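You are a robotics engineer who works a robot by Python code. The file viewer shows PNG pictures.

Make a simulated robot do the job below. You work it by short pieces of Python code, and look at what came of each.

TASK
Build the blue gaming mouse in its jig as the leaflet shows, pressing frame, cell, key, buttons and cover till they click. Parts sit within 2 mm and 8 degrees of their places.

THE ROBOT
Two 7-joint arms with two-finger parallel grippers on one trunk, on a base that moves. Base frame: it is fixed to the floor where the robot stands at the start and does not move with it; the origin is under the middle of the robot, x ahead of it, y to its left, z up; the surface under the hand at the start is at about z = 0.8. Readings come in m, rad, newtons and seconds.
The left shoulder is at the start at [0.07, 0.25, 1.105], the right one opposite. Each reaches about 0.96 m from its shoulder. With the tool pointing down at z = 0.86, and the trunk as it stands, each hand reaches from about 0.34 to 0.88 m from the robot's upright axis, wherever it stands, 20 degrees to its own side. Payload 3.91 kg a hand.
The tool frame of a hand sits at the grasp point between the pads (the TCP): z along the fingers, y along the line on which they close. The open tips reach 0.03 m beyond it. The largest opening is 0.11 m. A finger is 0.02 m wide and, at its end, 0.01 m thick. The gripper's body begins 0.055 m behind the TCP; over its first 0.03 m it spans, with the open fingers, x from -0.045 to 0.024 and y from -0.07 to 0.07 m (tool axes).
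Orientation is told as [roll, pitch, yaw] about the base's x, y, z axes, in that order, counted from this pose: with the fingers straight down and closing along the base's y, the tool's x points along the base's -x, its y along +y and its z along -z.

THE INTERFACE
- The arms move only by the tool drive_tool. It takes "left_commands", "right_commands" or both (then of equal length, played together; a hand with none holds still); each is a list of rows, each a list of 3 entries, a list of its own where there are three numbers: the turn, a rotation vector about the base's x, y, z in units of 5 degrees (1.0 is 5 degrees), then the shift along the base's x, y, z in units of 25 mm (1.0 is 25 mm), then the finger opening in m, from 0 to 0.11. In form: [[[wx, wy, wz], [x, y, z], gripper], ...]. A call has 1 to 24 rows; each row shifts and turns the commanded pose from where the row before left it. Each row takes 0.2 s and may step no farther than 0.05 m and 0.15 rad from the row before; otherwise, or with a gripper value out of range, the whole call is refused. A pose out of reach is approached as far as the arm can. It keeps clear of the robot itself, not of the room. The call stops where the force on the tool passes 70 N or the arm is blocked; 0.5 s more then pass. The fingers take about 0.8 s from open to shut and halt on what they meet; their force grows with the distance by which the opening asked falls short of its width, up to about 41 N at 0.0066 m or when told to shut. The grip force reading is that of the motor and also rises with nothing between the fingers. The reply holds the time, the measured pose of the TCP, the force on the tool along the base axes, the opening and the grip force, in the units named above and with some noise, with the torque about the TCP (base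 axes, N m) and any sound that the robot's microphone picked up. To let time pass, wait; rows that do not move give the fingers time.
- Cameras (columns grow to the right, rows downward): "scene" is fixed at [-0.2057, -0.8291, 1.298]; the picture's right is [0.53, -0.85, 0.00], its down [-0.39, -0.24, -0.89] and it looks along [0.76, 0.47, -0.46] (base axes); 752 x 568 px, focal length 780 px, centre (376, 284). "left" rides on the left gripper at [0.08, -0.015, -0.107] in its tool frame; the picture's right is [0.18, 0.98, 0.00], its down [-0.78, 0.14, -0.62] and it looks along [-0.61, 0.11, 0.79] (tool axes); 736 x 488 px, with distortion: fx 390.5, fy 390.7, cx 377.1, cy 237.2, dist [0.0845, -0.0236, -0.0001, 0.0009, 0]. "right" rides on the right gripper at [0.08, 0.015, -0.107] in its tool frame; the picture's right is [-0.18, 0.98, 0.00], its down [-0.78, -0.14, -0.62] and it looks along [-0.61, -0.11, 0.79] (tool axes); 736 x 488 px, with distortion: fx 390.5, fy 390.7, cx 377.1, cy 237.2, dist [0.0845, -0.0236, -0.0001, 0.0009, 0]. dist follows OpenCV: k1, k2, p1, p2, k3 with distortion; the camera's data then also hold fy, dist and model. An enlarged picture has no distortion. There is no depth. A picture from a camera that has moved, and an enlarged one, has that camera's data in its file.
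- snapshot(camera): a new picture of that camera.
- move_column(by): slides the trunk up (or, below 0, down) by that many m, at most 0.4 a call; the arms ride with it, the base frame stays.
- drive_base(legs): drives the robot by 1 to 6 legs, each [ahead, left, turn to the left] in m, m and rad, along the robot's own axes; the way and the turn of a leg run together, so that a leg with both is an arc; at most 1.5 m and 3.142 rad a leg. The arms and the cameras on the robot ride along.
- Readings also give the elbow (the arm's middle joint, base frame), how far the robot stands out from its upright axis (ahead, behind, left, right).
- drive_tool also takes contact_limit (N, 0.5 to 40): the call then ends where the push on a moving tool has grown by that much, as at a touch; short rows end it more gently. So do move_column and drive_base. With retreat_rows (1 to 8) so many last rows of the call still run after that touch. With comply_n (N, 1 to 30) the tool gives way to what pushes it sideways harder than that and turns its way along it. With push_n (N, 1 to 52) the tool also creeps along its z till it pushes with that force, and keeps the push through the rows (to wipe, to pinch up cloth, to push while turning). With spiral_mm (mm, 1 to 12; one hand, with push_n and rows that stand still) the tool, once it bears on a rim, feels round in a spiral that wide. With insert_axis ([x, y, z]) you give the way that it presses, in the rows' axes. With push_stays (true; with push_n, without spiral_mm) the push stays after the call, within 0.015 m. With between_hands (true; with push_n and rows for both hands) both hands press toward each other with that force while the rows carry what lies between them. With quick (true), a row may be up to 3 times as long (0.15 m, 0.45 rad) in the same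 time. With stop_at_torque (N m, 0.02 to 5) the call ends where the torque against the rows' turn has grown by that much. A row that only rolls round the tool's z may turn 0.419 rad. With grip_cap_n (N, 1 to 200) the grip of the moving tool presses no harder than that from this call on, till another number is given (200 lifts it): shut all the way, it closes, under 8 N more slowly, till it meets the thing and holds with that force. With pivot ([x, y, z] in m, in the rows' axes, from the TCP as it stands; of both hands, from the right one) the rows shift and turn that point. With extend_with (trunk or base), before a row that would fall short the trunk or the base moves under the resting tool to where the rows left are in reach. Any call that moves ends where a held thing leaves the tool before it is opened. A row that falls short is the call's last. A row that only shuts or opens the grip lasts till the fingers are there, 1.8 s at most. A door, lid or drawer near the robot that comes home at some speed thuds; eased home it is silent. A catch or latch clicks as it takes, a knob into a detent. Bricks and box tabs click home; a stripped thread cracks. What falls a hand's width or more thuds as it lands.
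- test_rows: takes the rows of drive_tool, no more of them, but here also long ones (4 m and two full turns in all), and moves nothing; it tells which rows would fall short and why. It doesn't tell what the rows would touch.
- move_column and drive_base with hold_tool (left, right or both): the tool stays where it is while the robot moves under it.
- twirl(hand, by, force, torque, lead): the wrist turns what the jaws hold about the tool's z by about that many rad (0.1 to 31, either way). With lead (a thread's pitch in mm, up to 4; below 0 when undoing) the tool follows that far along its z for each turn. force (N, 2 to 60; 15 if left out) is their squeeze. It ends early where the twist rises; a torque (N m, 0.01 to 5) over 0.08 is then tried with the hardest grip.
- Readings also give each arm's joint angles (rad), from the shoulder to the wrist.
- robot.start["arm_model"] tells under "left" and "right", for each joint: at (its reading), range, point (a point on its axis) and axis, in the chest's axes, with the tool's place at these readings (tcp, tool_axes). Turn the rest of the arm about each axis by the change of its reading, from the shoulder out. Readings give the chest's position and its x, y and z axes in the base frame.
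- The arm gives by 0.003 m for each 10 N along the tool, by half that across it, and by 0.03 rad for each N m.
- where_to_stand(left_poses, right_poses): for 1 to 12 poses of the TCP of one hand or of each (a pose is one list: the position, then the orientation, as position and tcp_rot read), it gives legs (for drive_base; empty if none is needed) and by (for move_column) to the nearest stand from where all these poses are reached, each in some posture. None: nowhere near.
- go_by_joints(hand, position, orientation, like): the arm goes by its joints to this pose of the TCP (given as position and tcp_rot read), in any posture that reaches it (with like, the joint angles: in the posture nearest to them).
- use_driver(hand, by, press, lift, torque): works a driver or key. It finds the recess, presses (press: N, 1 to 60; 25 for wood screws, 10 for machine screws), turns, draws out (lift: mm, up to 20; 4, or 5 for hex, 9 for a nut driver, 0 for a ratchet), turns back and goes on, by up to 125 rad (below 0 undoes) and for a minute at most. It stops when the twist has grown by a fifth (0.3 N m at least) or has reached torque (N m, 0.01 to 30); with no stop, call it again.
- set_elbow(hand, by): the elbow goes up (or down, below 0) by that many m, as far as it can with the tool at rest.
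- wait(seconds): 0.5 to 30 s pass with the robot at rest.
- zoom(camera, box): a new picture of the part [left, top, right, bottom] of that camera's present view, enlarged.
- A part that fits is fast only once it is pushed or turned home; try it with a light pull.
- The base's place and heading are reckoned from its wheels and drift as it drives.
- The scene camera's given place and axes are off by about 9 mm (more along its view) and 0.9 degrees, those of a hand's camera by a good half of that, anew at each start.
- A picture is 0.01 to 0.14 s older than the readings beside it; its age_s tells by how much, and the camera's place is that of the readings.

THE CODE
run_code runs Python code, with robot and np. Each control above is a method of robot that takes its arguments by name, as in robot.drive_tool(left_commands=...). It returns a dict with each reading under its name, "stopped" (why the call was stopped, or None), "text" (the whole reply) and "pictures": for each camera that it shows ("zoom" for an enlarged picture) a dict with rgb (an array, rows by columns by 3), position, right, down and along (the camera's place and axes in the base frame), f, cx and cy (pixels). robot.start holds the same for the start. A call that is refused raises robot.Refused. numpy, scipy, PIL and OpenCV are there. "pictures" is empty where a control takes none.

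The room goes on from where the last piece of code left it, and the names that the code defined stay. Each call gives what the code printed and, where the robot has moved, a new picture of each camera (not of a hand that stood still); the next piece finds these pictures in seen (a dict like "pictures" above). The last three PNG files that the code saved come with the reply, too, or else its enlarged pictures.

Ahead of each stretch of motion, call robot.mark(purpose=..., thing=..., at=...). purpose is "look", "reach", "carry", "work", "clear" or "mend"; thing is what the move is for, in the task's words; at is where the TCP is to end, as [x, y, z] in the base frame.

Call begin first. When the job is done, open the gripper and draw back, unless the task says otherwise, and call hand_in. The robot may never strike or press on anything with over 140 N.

Request:
begin()

```text
The code runs in /workdir/runs/start0.
clock: 0.0
left_position: [0.4998, -0.0231, 1.0401]
left_tcp_rot: [0.002, 0.0, 0.001]
left_force: [-0.4, -0.8, 0.4]
left_torque: [0.03, 0.0, -0.02]
left_gripper_width: 0.11
left_grasp_force: 0.0
left_joint angles: [1.625, 0.258, -1.297, 1.761, -1.463, 1.841, -1.616]
left_elbow: [0.461, 0.3329, 1.1286]
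right_position: [0.3823, -0.4336, 1.0979]
right_tcp_rot: [0.002, 0.003, 0.001]
right_force: [0.7, -0.2, 0.2]
right_torque: [0.05, 0.03, -0.02]
right_gripper_width: 0.1101
right_grasp_force: 0.1
right_joint angles: [0.182, 1.932, 0.157, 2.149, -1.084, 1.649, -2.55]
right_elbow: [0.0621, -0.6214, 1.2512]
trunk travel left (down, up): [-0.54, 0.4]
robot x, y, heading: [0.0002, 0.0001, 0.003]
stands out: [0.545, 0.29, 0.399, 0.71]
chest position: [0.0034, -0.0013, 1.1047]
chest axes: [[1.0, 0.0, -0.0031], [0.0, 1.0, 0.0016], [0.0031, -0.0016, 1.0]]
at 0 s; pictures: scene, right, left
```

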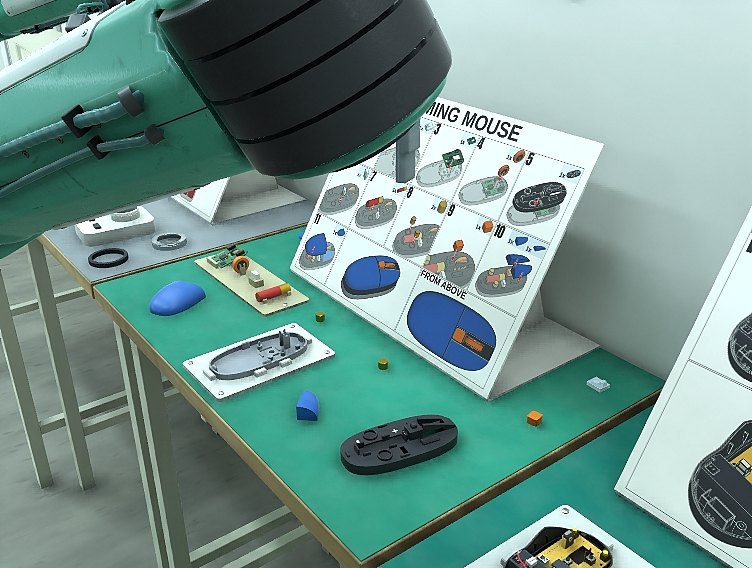

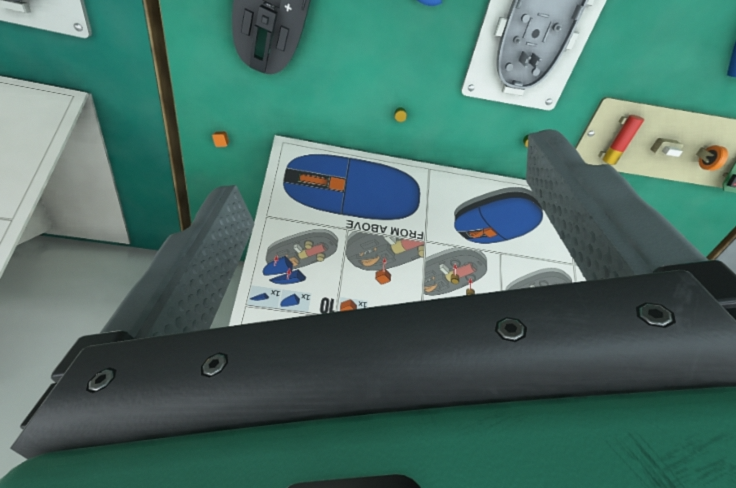

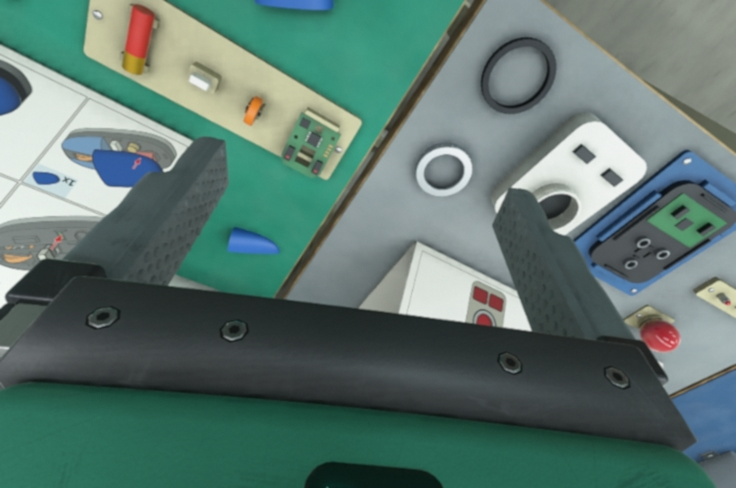

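```python
from PIL import Image
import cv2
print(robot.start.keys())
for k,v in robot.start['pictures'].items():
    print(k,{a:b for a,b in v.items() if a!='rgb'})
def save(p,name):
    Image.fromarray(p['rgb'] if isinstance(p,dict) else p).save(name)
def Z(cam,box,name):
    r=robot.zoom(camera=cam,box=box)
    p=r['pictures']['zoom']; save(p,name); return p
z1=Z('scene',[400,90,610,250],'a.png')
z2=Z('scene',[290,150,460,310],'b.png')
z3=Z('scene',[380,190,560,400],'c.png')
print(z1['rgb'].shape,{a:b for a,b in z1.items() if a!='rgb'})
```

```text
dict_keys(['stopped', 'text', 'clock', 'left_position', 'left_tcp_rot', 'left_force', 'left_torque', 'left_gripper_width', 'left_grasp_force', 'left_joint angles', 'left_elbow', 'right_position', 'right_tcp_rot', 'right_force', 'right_torque', 'right_gripper_width', 'right_grasp_force', 'right_joint angles', 'right_elbow', 'trunk travel left (down, up)', 'robot x, y, heading', 'stands out', 'chest position', 'chest axes', 'pictures', 'arm_model'])
scene {'position': array([-0.2057, -0.8291,  1.298 ]), 'right': array([ 0.5264, -0.8502,  0.    ]), 'down': array([-0.3893, -0.241 , -0.889 ]), 'along': array([ 0.7559,  0.468 , -0.4579]), 'f': 780.3, 'cx': 376.0, 'cy': 284.0, 'age_s': 0.072}
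right {'position': array([ 0.3018, -0.4197,  1.2038]), 'right': array([0.1767, 0.9842, 0.001 ]), 'down': array([ 0.7762, -0.14  ,  0.6148]), 'along': array([ 0.6052, -0.1078, -0.7888]), 'f': 390.5, 'cx': 377.1, 'cy': 237.2, 'fy': 390.7, 'dist': array([ 0.0845, -0.0236, -0.0001,  0.0009,  0.    ]), 'model': 'radial', 'age_s': 0.084}
left {'position': array([ 0.4199, -0.0381,  1.1476]), 'right': array([-1.780e-01,  9.841e-01,  3.000e-04]), 'down': array([0.7753, 0.1401, 0.6159]), 'along': array([ 0.606 ,  0.1098, -0.7878]), 'f': 390.5, 'cx': 377.1, 'cy': 237.2, 'fy': 390.7, 'dist': array([ 0.0845, -0.0236, -0.0001,  0.0009,  0.    ]), 'model': 'radial', 'age_s': 0.098}
(568, 752, 3) {'position': array([-0.2057, -0.8291,  1.298 ]), 'right': array([ 0.5264, -0.8502,  0.    ]), 'down': array([-0.3893, -0.241 , -0.889 ]), 'along': array([ 0.7559,  0.468 , -0.4579]), 'f': 2770.0, 'cx': -81.9, 'cy': 688.7, 'age_s': 0.072}
at 0 s; pictures: a.png, b.png, c.png
```

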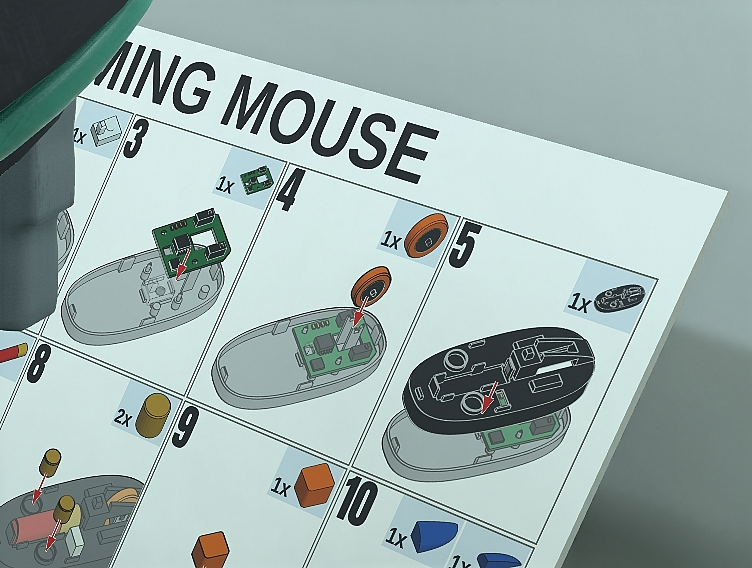

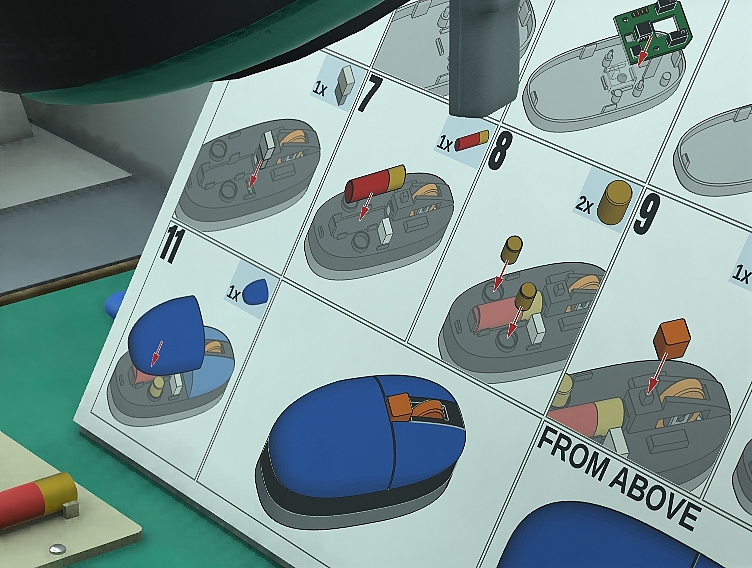

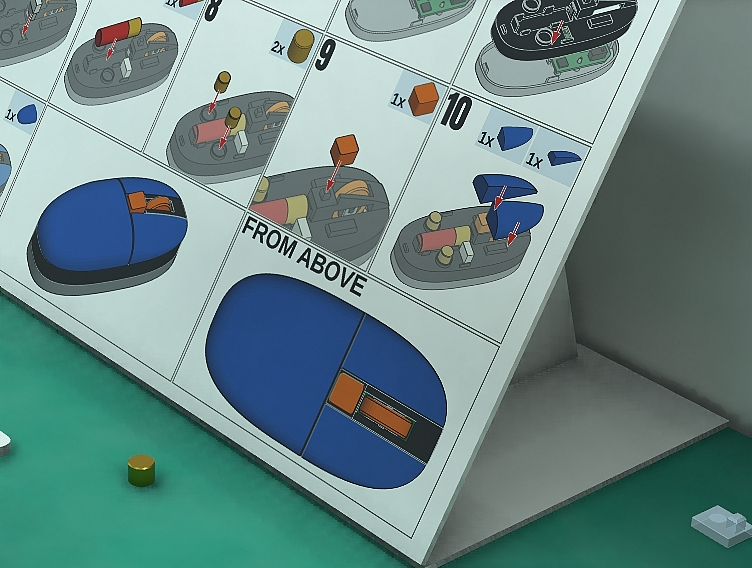

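```python
z1=Z('scene',[410,115,500,195],'a.png')
z2=Z('scene',[450,135,540,215],'b.png')
z3=Z('scene',[500,150,595,230],'c.png')
```

```text
at 0 s; pictures: a.png, b.png, c.png
```

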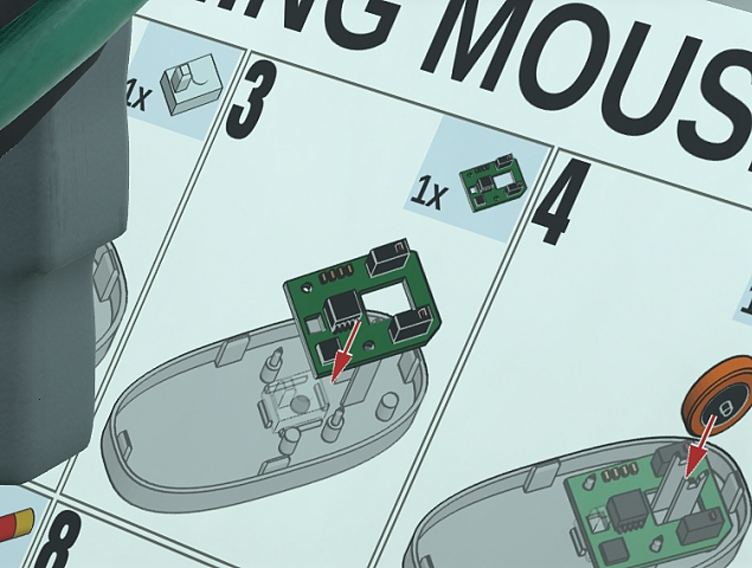

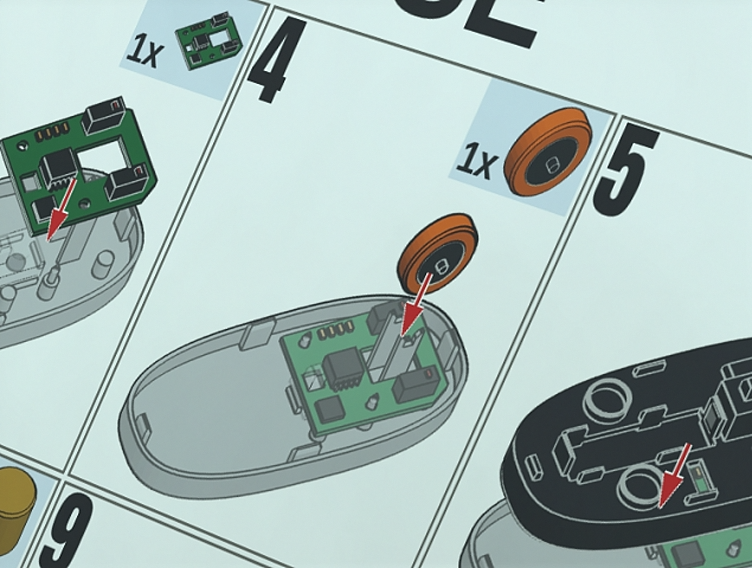

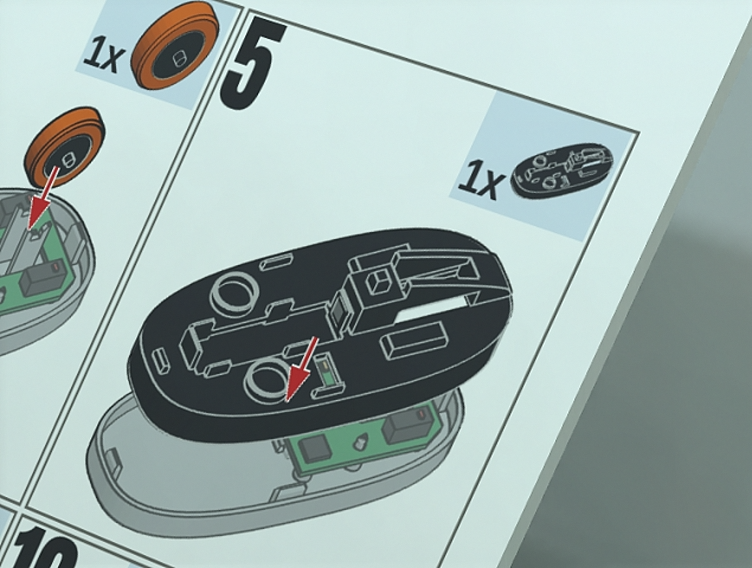

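```python
z1=Z('scene',[315,160,400,230],'a.png')
z2=Z('scene',[385,195,475,275],'b.png')
z3=Z('scene',[465,225,555,305],'c.png')
```

```text
at 0 s; pictures: a.png, b.png, c.png
```

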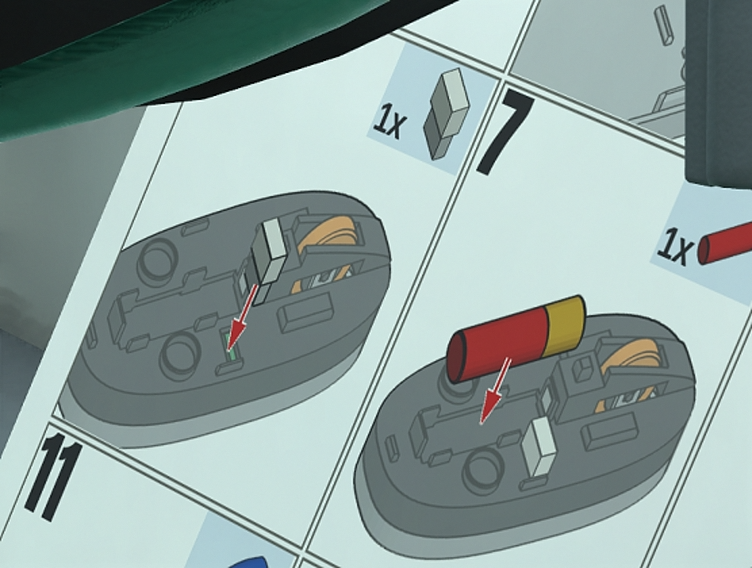

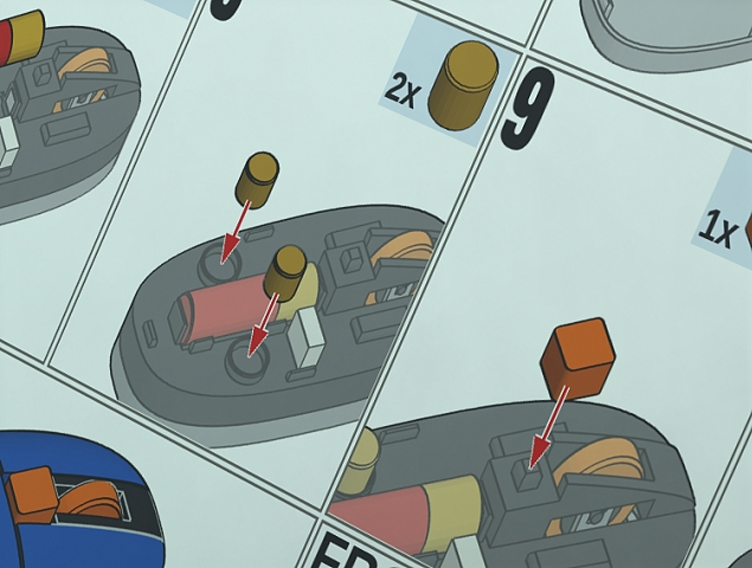

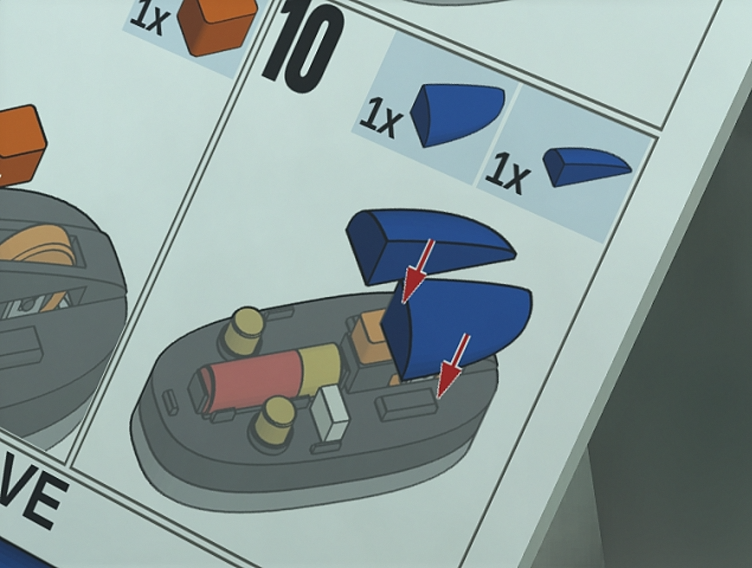

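```python
z1=Z('scene',[180,310,340,410],'a.png')
z2=Z('scene',[190,235,315,320],'b.png')
z3=Z('scene',[335,400,465,490],'c.png')
```

```text
at 0 s; pictures: a.png, b.png, c.png
```

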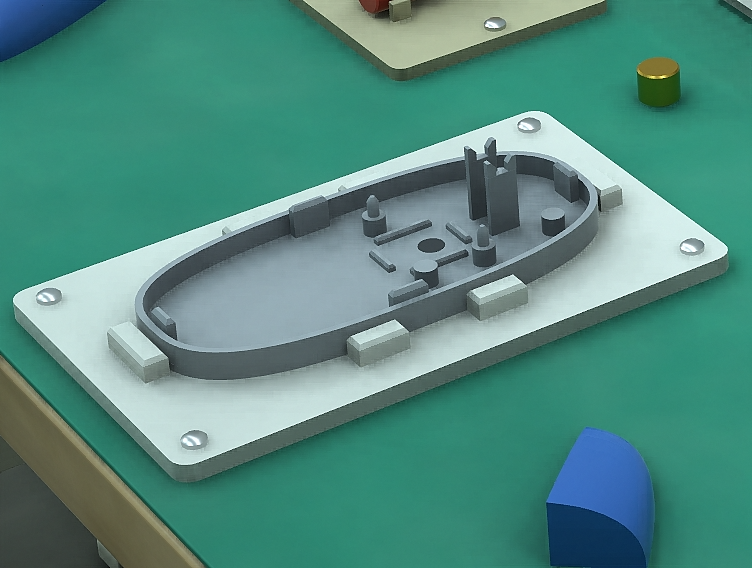

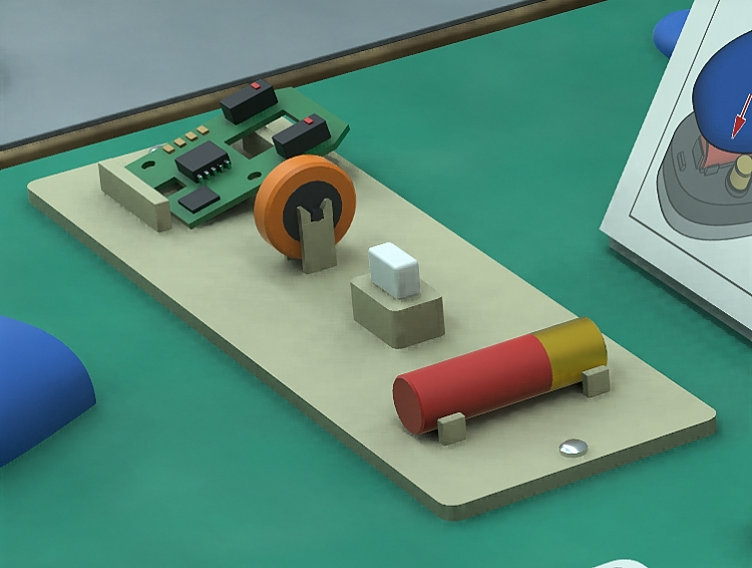

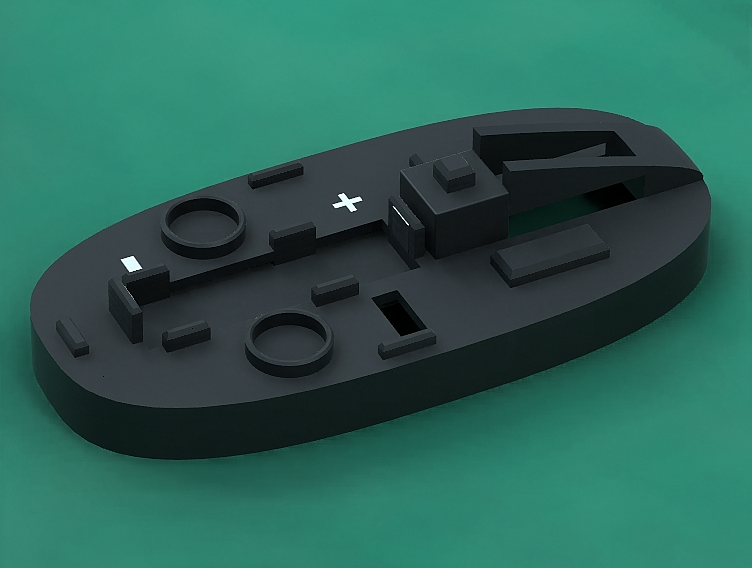

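```python
z1=Z('scene',[575,365,625,403],'a.png')
z2=Z('scene',[280,380,340,430],'b.png')
z3=Z('scene',[140,270,220,330],'c.png')
```

```text
at 0 s; pictures: a.png, b.png, c.png
```

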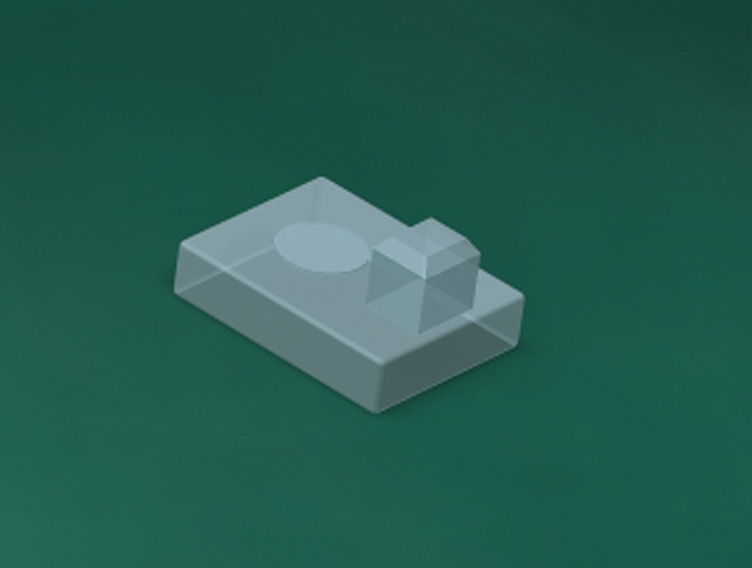

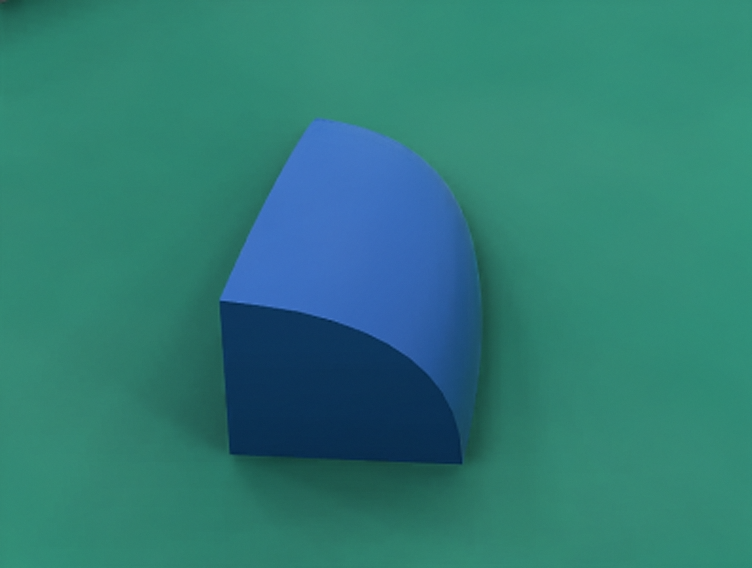

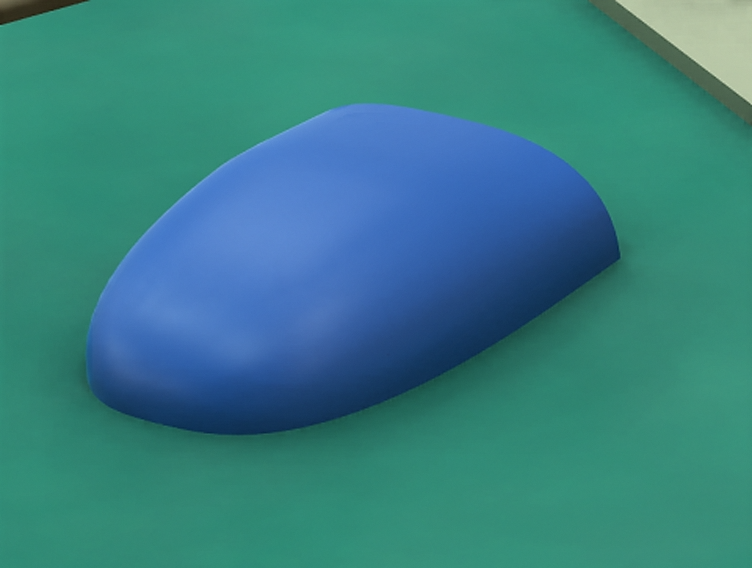

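```python
z1=Z('right',[450,0,620,120],'a.png')
z2=Z('left',[180,50,370,190],'b.png')
z3=Z('left',[210,210,300,270],'c.png')
```

```text
at 0 s; pictures: a.png, b.png, c.png
```

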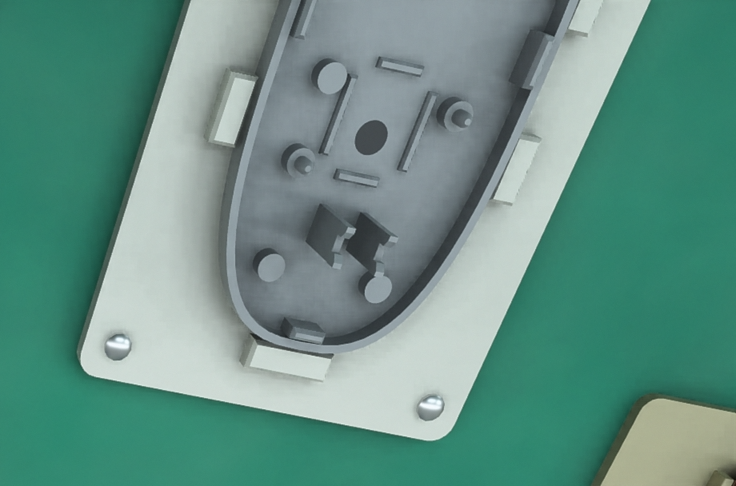

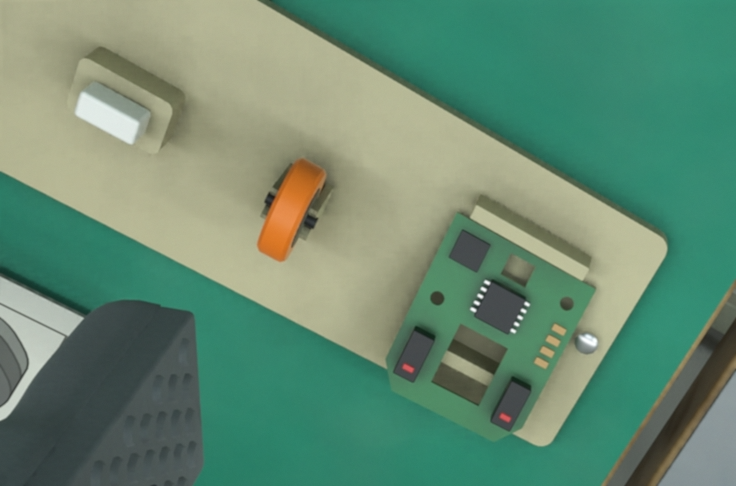

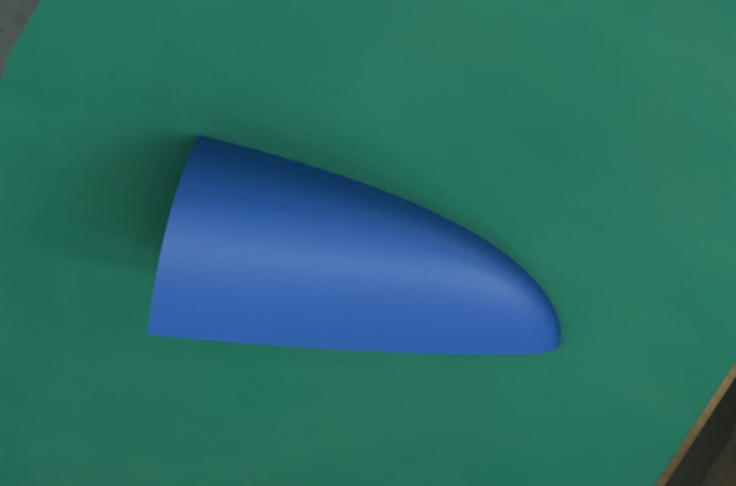

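```python
from scipy.spatial.transform import Rotation as Rot
from scipy.optimize import least_squares
np.set_printoptions(precision=4,suppress=True,linewidth=150)
def ray(p,uv):
    u,v=uv
    if 'dist' in p and p['dist'] is not None:
        K=np.array([[p['f'],0,p['cx']],[0,p.get('fy',p['f']),p['cy']],[0,0,1]])
        x,y=cv2.undistortPoints(np.array([[[u,v]]],float),K,np.array(p['dist'],float))[0,0]
    else:
        x=(u-p['cx'])/p['f']; y=(v-p['cy'])/p.get('fy',p['f'])
    d=x*np.array(p['right'])+y*np.array(p['down'])+np.array(p['along'])
    return np.array(p['position']),d/np.linalg.norm(d)
def onz(p,uv,z):
    o,d=ray(p,uv); return o+d*(z-o[2])/d[2]
def proj(p,X):
    X=np.atleast_2d(X)-p['position']
    x=X@p['right']/(X@p['along']); y=X@p['down']/(X@p['along'])
    if 'dist' in p and p['dist'] is not None:
        k1,k2,p1,p2,k3=p['dist']; r2=x*x+y*y; s=1+k1*r2+k2*r2**2+k3*r2**3
        x,y=x*s+2*p1*x*y+p2*(r2+2*x*x), y*s+p1*(r2+2*y*y)+2*p2*x*y
    return np.stack([p['cx']+p['f']*x,p['cy']+p.get('fy',p['f'])*y],1)
def tri(*obs):
    A=np.zeros((3,3));b=np.zeros(3);rs=[]
    for p,uv in obs:
        o,d=ray(p,uv);M=np.eye(3)-np.outer(d,d);A+=M;b+=M@o;rs.append((o,M))
    X=np.linalg.solve(A,b)
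    return X,[round(float(np.linalg.norm(M@(X-o)))*1000,2) for o,M in rs]
S0=robot.start['pictures']['scene'];R0=robot.start['pictures']['right'];L0=robot.start['pictures']['left']
print('key',tri((S0,(535,415)),(R0,(220,141))))
print('w1',tri((S0,(383,361)),(R0,(401,117))))
print('screw jig',tri((S0,(327.5,353)),(R0,(471,87))),tri((S0,(292.5,327)),(R0,(550,101))))
print('dongle',tri((S0,(255.5,274)),(R0,(675,153))),tri((S0,(255.5,274)),(L0,(199,82))),tri((R0,(675,153)),(L0,(199,82))))
for n,uv in dict(lens=(598,387),key=(535,422),frame=(400,455),btnR=(307,414),w1=(383,368),w2=(320,320),jig=(259,365),cover=(178,305),cell=(274,297),dongle=(256,285),wheel=(241,275),board=(225,264),tablecorner=(362,562),tc2=(93,286),tc3=(665,385),leafL=(291,269),leafR=(488,400),leafback=(600,347)).items():
    print(n,onz(S0,uv,0.8))
print('btnL',onz(L0,(250,243),0.81))
print(robot.start['arm_model'])
```

```text
key (array([ 0.4517, -0.6199,  0.7981]), [0.38, 0.38])
w1 (array([ 0.4629, -0.4231,  0.7917]), [1.57, 1.57])
screw jig (array([ 0.4488, -0.3498,  0.786 ]), [3.74, 3.74]) (array([ 0.4812, -0.2696,  0.7823]), [5.19, 5.19])
dongle (array([ 0.5641, -0.1373,  0.7909]), [7.29, 7.29]) (array([ 0.5466, -0.1643,  0.8054]), [1.8, 1.8]) (array([ 0.5385, -0.1566,  0.8283]), [1.08, 1.08])
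lens [ 0.5339 -0.6609  0.8   ]
key [ 0.4374 -0.625   0.8   ]
frame [ 0.3183 -0.5323  0.8   ]
btnR [ 0.3239 -0.4157  0.8   ]
w1 [ 0.4408 -0.4383  0.8   ]
w2 [ 0.4932 -0.3122  0.8   ]
jig [ 0.3705 -0.3127  0.8   ]
cover [ 0.4267 -0.1291  0.8   ]
cell [ 0.5113 -0.2232  0.8   ]
dongle [ 0.526  -0.1799  0.8   ]
wheel [ 0.5389 -0.1417  0.8   ]
board [ 0.5543 -0.0981  0.8   ]
tablecorner [ 0.185  -0.5736  0.8   ]
tc2 [0.4046 0.0104 0.8   ]
tc3 [ 0.577  -0.7231  0.8   ]
leafL [ 0.5919 -0.1905  0.8   ]
leafR [ 0.4472 -0.5673  0.8   ]
leafback [ 0.6175 -0.6369  0.8   ]
btnL [ 0.7125 -0.1274  0.81  ]
{'left': {'at': [1.6256, 0.25796, -1.29765, 1.76121, -1.46328, 1.84115, -1.61652], 'range': [[-1.15192, 2.96706], [-0.40143, 2.56563], [-2.56563, 2.56563], [0.03491, 2.51327], [-2.86234, 2.86234], [-2.00713, 2.00713], [-3.00197, 3.00197]], 'point': [[0.0666, 0.1762, 0.0003], [0.0666, 0.2518, 0.0001], [0.1824, 0.2824, 0.0068], [0.4573, 0.3352, 0.028], [0.4822, 0.2228, 0.0621], [0.493, -0.0192, 0.1299], [0.4933, -0.0194, 0.0749]], 'axis': [[0.0, -1.0, 0.0016], [-0.0579, 0.0016, 0.9983], [-0.9653, -0.2552, -0.0555], [0.1244, -0.2624, -0.9569], [-0.0428, 0.9621, -0.2694], [0.9989, 0.0459, 0.0051], [-0.0052, 0.0022, 1.0]], 'slides': [False, False, False, False, False, False, False], 'tcp': [0.494, -0.0197, -0.0601], 'tool_axes': [[-1.0, -0.0001, -0.0052], [-0.0001, 1.0, -0.0022], [0.0052, -0.0022, -1.0]]}, 'right': {'at': [0.18117, 1.93173, 0.15778, 2.14902, -1.08367, 1.64951, -2.54905], 'range': [[-1.15192, 2.96706], [-0.40143, 2.56563], [-2.56563, 2.56563], [0.03491, 2.51327], [-2.86234, 2.86234], [-2.00713, 2.00713], [-3.00197, 3.00197]], 'point': [[0.0666, -0.1726, 0.0008], [0.0666, -0.2482, 0.0009], [0.0588, -0.3604, 0.0428], [0.0596, -0.6211, 0.1469], [0.1666, -0.5701, 0.166], [0.3744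, -0.4297, 0.1866], [0.3747, -0.4298, 0.1316]], 'axis': [[0.0, -1.0, 0.0016], [-0.9831, -0.0003, -0.1832], [-0.0647, -0.935, 0.3486], [-0.3237, 0.3501, 0.879], [0.8259, 0.5579, 0.0819], [-0.5595, 0.8288, -0.0037], [0.0048, -0.0013, -1.0]], 'slides': [False, False, False, False, False, False, False], 'tcp': [0.3753, -0.43, -0.0034], 'tool_axes': [[-1.0, -0.0013, -0.0048], [-0.0013, 1.0, -0.0013], [0.0048, -0.0013, -1.0]]}}
at 0 s; pictures: none, as the robot has not moved
```

```python
import time
t=time.time()
for i in range(4):
    r=robot.snapshot(camera='right')
    p=r['pictures']['right'];print(p['position'],p['along'],p['right'])
print(r.keys(),r['text'],time.time()-t)
t=time.time()
for b in ([0,0,184,122],[276,183,460,305],[0,0,122,81]):
    r=robot.zoom(camera='right',box=b);p=r['pictures']['zoom'];print(p['rgb'].shape,{a:b for a,b in p.items() if a!='rgb'})
print(r.keys(),time.time()-t)
import os;print(os.cpu_count())
```

```text
[ 0.3018 -0.4197  1.2038] [ 0.6052 -0.1078 -0.7888] [0.1767 0.9842 0.001 ]
[ 0.3018 -0.4197  1.2038] [ 0.6052 -0.1078 -0.7888] [0.1767 0.9842 0.001 ]
[ 0.3018 -0.4197  1.2038] [ 0.6052 -0.1078 -0.7888] [0.1767 0.9842 0.001 ]
[ 0.3018 -0.4197  1.2038] [ 0.6052 -0.1078 -0.7888] [0.1767 0.9842 0.001 ]
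dict_keys(['stopped', 'text', 'taken', 'pictures']) taken 3.319573402404785
(486, 736, 3) {'position': array([ 0.3018, -0.4197,  1.2038]), 'right': array([0.1767, 0.9842, 0.001 ]), 'down': array([ 0.7762, -0.14  ,  0.6148]), 'along': array([ 0.6052, -0.1078, -0.7888]), 'f': 1595.8, 'cx': 1478.1, 'cy': 931.7, 'age_s': 0.084}
(486, 736, 3) {'position': array([ 0.3018, -0.4197,  1.2038]), 'right': array([0.1767, 0.9842, 0.001 ]), 'down': array([ 0.7762, -0.14  ,  0.6148]), 'along': array([ 0.6052, -0.1078, -0.7888]), 'f': 1561.8, 'cx': 404.0, 'cy': 216.1, 'age_s': 0.084}
(486, 736, 3) {'position': array([ 0.3018, -0.4197,  1.2038]), 'right': array([0.1767, 0.9842, 0.001 ]), 'down': array([ 0.7762, -0.14  ,  0.6148]), 'along': array([ 0.6052, -0.1078, -0.7888]), 'f': 2410.2, 'cx': 2220.4, 'cy': 1396.1, 'age_s': 0.084}
dict_keys(['stopped', 'text', '6.17 times; it has an f, cx and cy of its own', 'pictures']) 2.761615753173828
2
at 0 s; pictures: 024_zoom.png, 025_zoom.png, 026_zoom.png
```

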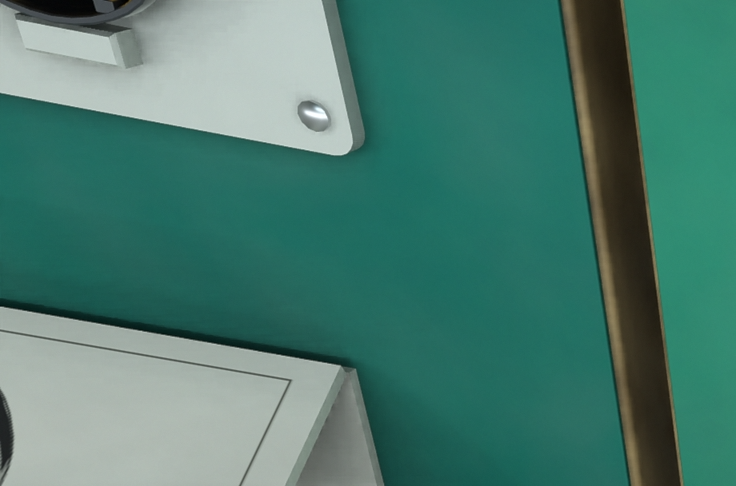

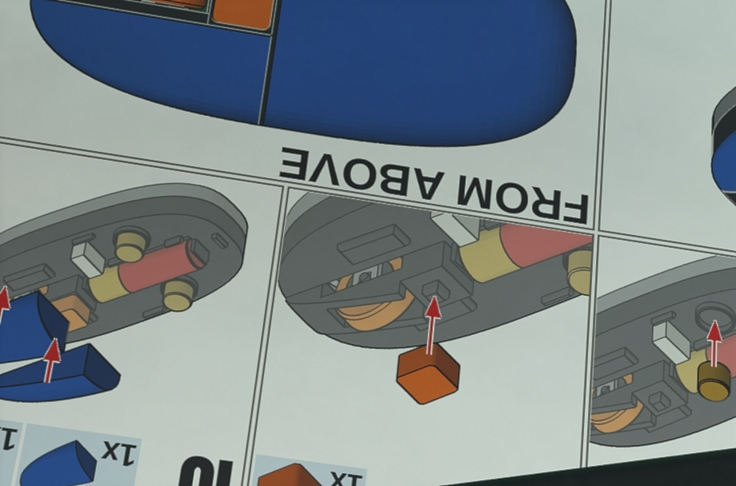

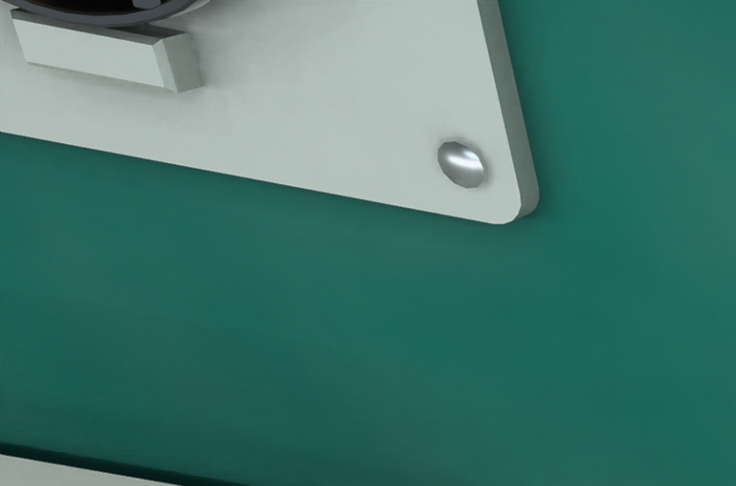

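```python
import pickle
from PIL import ImageDraw
V={}
def mosaic(cam,box=None,k=4,name=None):
    W,H=(752,568) if cam=='scene' else (736,488)
    if box is None: box=[0,0,W,H] if cam=='scene' else [0,0,W,380]
    l,t,r,b=box; l=max(0,l);t=max(0,t);r=min(W,r);b=min(H,b)
    tw,th=W/k,H/k
    nx=max(1,int(np.ceil((r-l-tw)/(tw*0.88)-1e-6))+1); ny=max(1,int(np.ceil((b-t-th)/(th*0.88)-1e-6))+1)
    xs=np.linspace(l,r-tw,nx) if nx>1 else [np.clip((l+r-tw)/2,0,W-tw)]
    ys=np.linspace(t,b-th,ny) if ny>1 else [np.clip((t+b-th)/2,0,H-th)]
    T=[robot.zoom(camera=cam,box=[int(x),int(y),int(x+tw),int(y+th)])['pictures']['zoom'] for y in ys for x in xs]
    f=(780.3 if cam=='scene' else 390.5)*k
    x0=min(-p['cx']/p['f'] for p in T);x1=max((p['rgb'].shape[1]-p['cx'])/p['f'] for p in T)
    y0=min(-p['cy']/p['f'] for p in T);y1=max((p['rgb'].shape[0]-p['cy'])/p['f'] for p in T)
    w,h=int((x1-x0)*f),int((y1-y0)*f);cx,cy=-x0*f,-y0*f
    acc=np.zeros((h,w,3),np.float32);ws=np.zeros((h,w),np.float32)
    for p in T:
        s=f/p['f'];M=np.array([[s,0,cx-0.5+s*(0.5-p['cx'])],[0,s,cy-0.5+s*(0.5-p['cy'])]])
        hh,ww=p['rgb'].shape[:2]
        wt=np.outer(np.minimum(np.arange(hh),np.arange(hh)[::-1]).clip(0,30)+.01,np.minimum(np.arange(ww),np.arange(ww)[::-1]).clip(0,30)+.01).astype(np.float32)
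        wt=cv2.warpAffine(wt,M,(w,h))
        acc+=cv2.warpAffine(p['rgb'].astype(np.float32),M,(w,h),flags=cv2.INTER_CUBIC,borderMode=cv2.BORDER_REPLICATE)*wt[...,None];ws+=wt
    m={a:T[0][a] for a in ('position','right','down','along')}
    m.update(rgb=(acc/np.maximum(ws,1e-6)[...,None]).clip(0,255).astype(np.uint8),f=f,cx=cx,cy=cy,cam=cam)
    m['raw']={a:np.array(m[a]) for a in ('position','right','down','along')}
    if name: V[name]=m; pickle.dump(m,open(name+'.pkl','wb'))
    return m
def view(p,box=None,name='a.png',width=1000,pts=None,lines=None,gamma=1.0,step=None):
    H,W=p['rgb'].shape[:2]
    if box is None: box=[0,0,W,H]
    l,t,r,b=[int(round(x)) for x in box];s=min(width/(r-l),width*0.8/(b-t))
    im=Image.fromarray(p['rgb']).crop((l,t,r,b)).resize((int((r-l)*s),int((b-t)*s)),Image.BICUBIC if s>1 else Image.LANCZOS)
    if gamma!=1: im=Image.fromarray((255*(np.array(im)/255.)**gamma).astype(np.uint8))
    d=ImageDraw.Draw(im)
    if lines is not None:
        for L in lines:
            q=(np.array(L)-[l,t])*s; d.line([tuple(x) for x in q],fill=(255,0,255),width=1)
    if pts is not None:
        for i,q in enumerate(pts):
            x,y=(np.array(q)-[l,t])*s; d.line([(x-5,y),(x+5,y)],fill=(255,0,0));d.line([(x,y-5),(x,y+5)],fill=(255,0,0))
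    im.save(name); LAST[name[0]]=(l,t,s)
    print(name,'origin',l,t,'scale',round(s,4))
LAST={}
def px(n,x,y):
    l,t,s=LAST[n]; return (l+x/s,t+y/s)
t=time.time()
mosaic('scene',[30,80,752,568],4,'S0');mosaic('right',None,4,'R0');mosaic('left',None,4,'L0')
print(time.time()-t)
view(V['S0'],None,'a.png',1400);view(V['R0'],None,'b.png',1400);view(V['L0'],None,'c.png',1400)
```

```text
60.90605449676514
a.png origin 0 0 scale 0.4848
b.png origin 0 0 scale 0.4921
c.png origin 0 0 scale 0.4921
at 0 s; pictures: a.png, b.png, c.png
```

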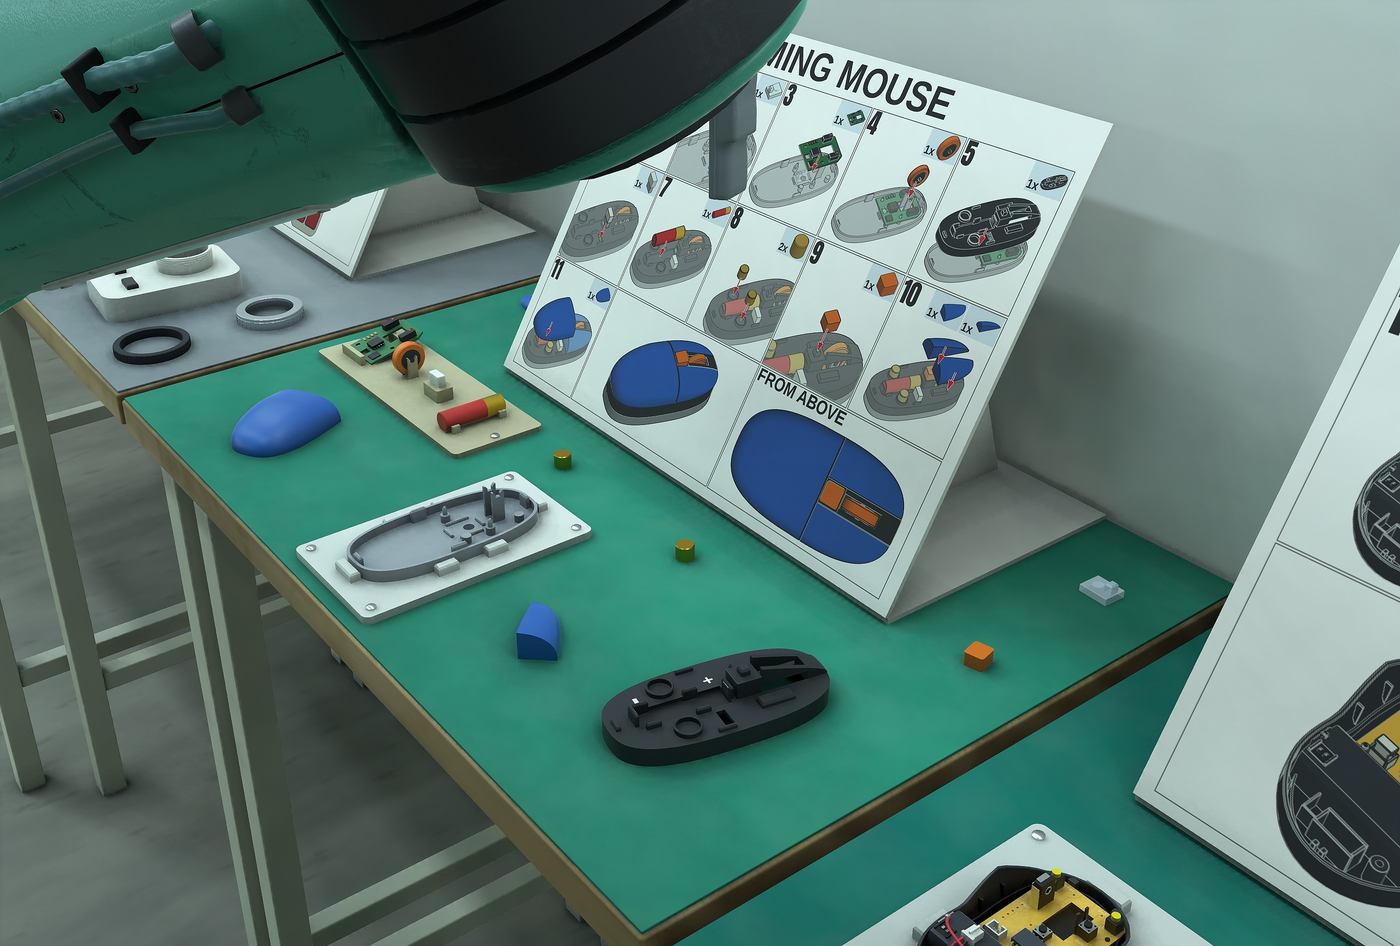

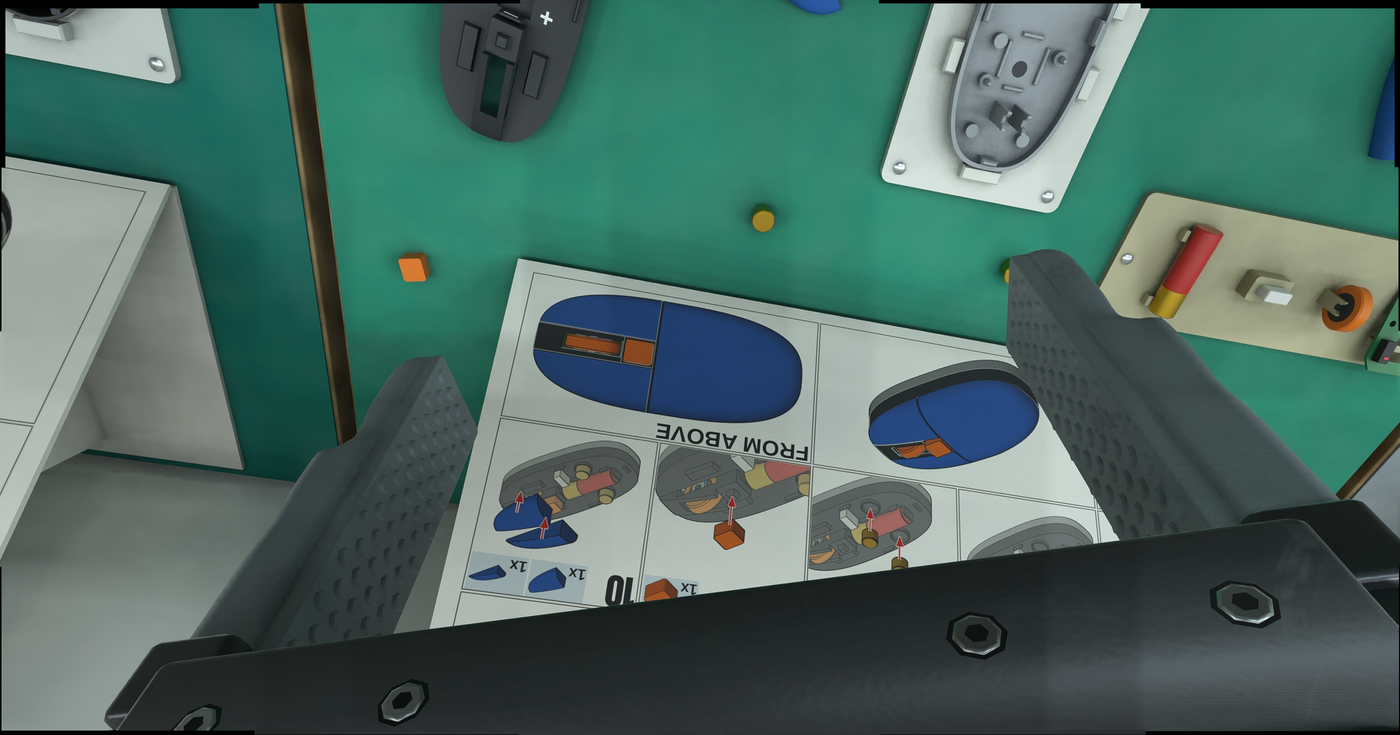

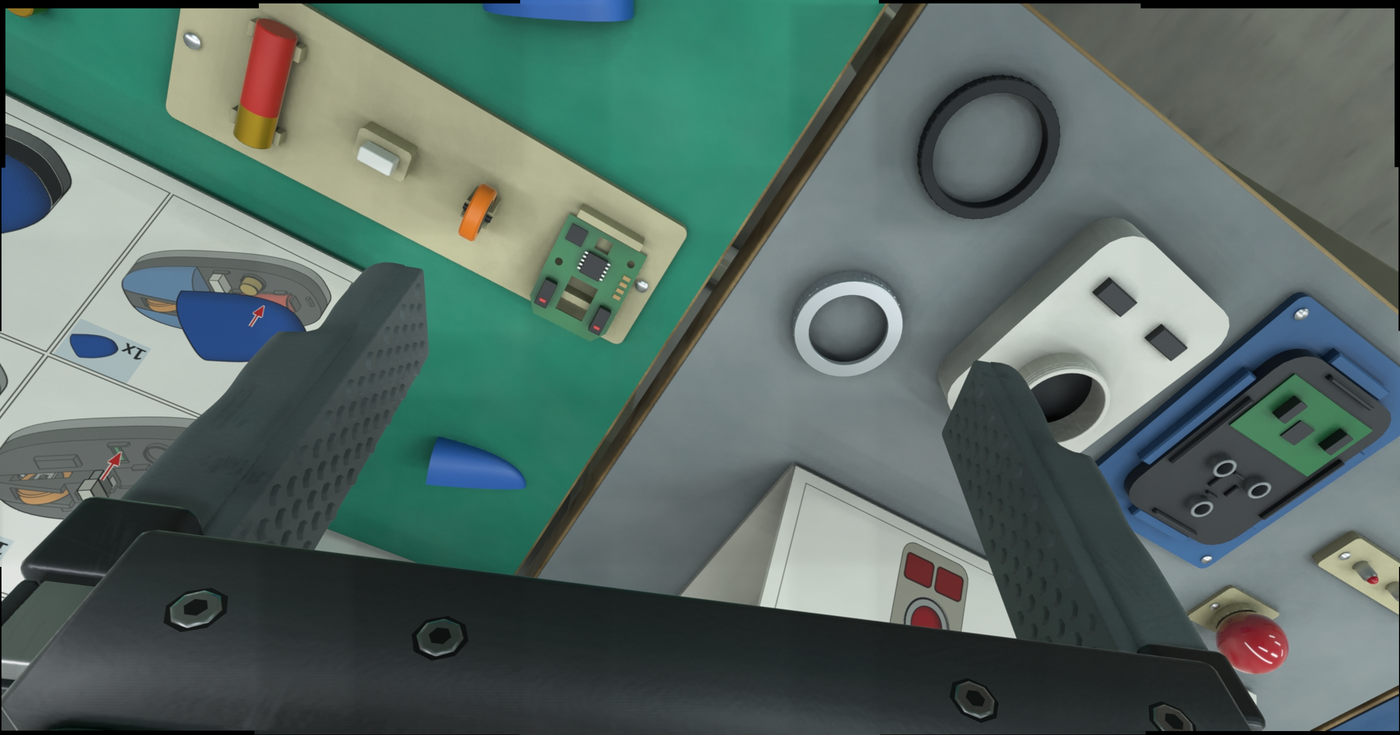

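```python
sc={'S0':.4848,'R0':.4921,'L0':.4921}
rough={
'leafBRin':dict(S0=(880,603),R0=(533,272)),
'jigscrFR':dict(S0=(576,526),R0=(899,168)),
'jigscrFL':dict(S0=(509,477),R0=(1047,197)),
'trayscrR':dict(S0=(495,435),R0=(1127,259),L0=(192,41)),
'nscr':dict(S0=(1037,835),R0=(156,64)),
'nleafin':dict(S0=(1155,796),R0=(146,191)),
'key':dict(S0=(978,649),R0=(413,270)),
'w1':dict(S0=(684,544),R0=(763,221)),
'plus':dict(S0=(708,680),R0=(546,18)),
'hole':dict(S0=(469,527),R0=(1019,69)),
'dongle':dict(S0=(435,374),R0=(1276,297),L0=(376,160)),
'redL':dict(S0=(394,323),L0=(595,326)),
'redR':dict(S0=(409,334),L0=(541,300),R0=(1386,358)),
'lleafin':dict(S0=(350,266),L0=(805,483)),
'sq1':dict(S0=(130,281),L0=(1115,299)),
'arrow11':dict(S0=(546,335),L0=(263,304)),
'arrow9':dict(S0=(818,350),R0=(733,496)),
'cross':dict(S0=(627,291),R0=(1097,510),L0=(47,353)),
'linebot':dict(S0=(571,403),L0=(172,194)),
}
OBS={n:{v:np.array(q)/sc[v] for v,q in o.items()} for n,o in rough.items()}
def sheet(items,name='a.png',half=24,cell=192,cols=6,gamma=1.0):
    rows=(len(items)+cols-1)//cols;im=Image.new('RGB',(cols*cell,rows*cell));d=ImageDraw.Draw(im);s=cell/(2*half)
    for i,(lab,p,q) in enumerate(items):
        M=np.array([[s,0,cell/2-0.5-s*(q[0]-0.5)],[0,s,cell/2-0.5-s*(q[1]-0.5)]])
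        c=cv2.warpAffine(p['rgb'],M,(cell,cell),flags=cv2.INTER_CUBIC)
        c=(255*(c/255.)**gamma).astype(np.uint8)
        x,y=(i%cols)*cell,(i//cols)*cell;im.paste(Image.fromarray(c),(x,y));cx,cy=x+cell/2,y+cell/2
        for a,b in ((1,0),(-1,0),(0,1),(0,-1)): d.line([(cx+2*a,cy+2*b),(cx+10*a,cy+10*b)],fill=(255,0,255))
        d.rectangle([x,y,x+cell-1,y+cell-1],outline=(0,0,0));d.rectangle([x,y,x+7*len(lab),y+12],fill=(0,0,0));d.text((x+2,y),lab,fill=(255,255,0))
    im.save(name)
it=[(n+' '+v,V[v],q) for n,o in OBS.items() for v,q in o.items()]
sheet(it[:24],'a.png',half=32);sheet(it[24:],'b.png',half=32)
```

```text
at 0 s; pictures: a.png, b.png
```

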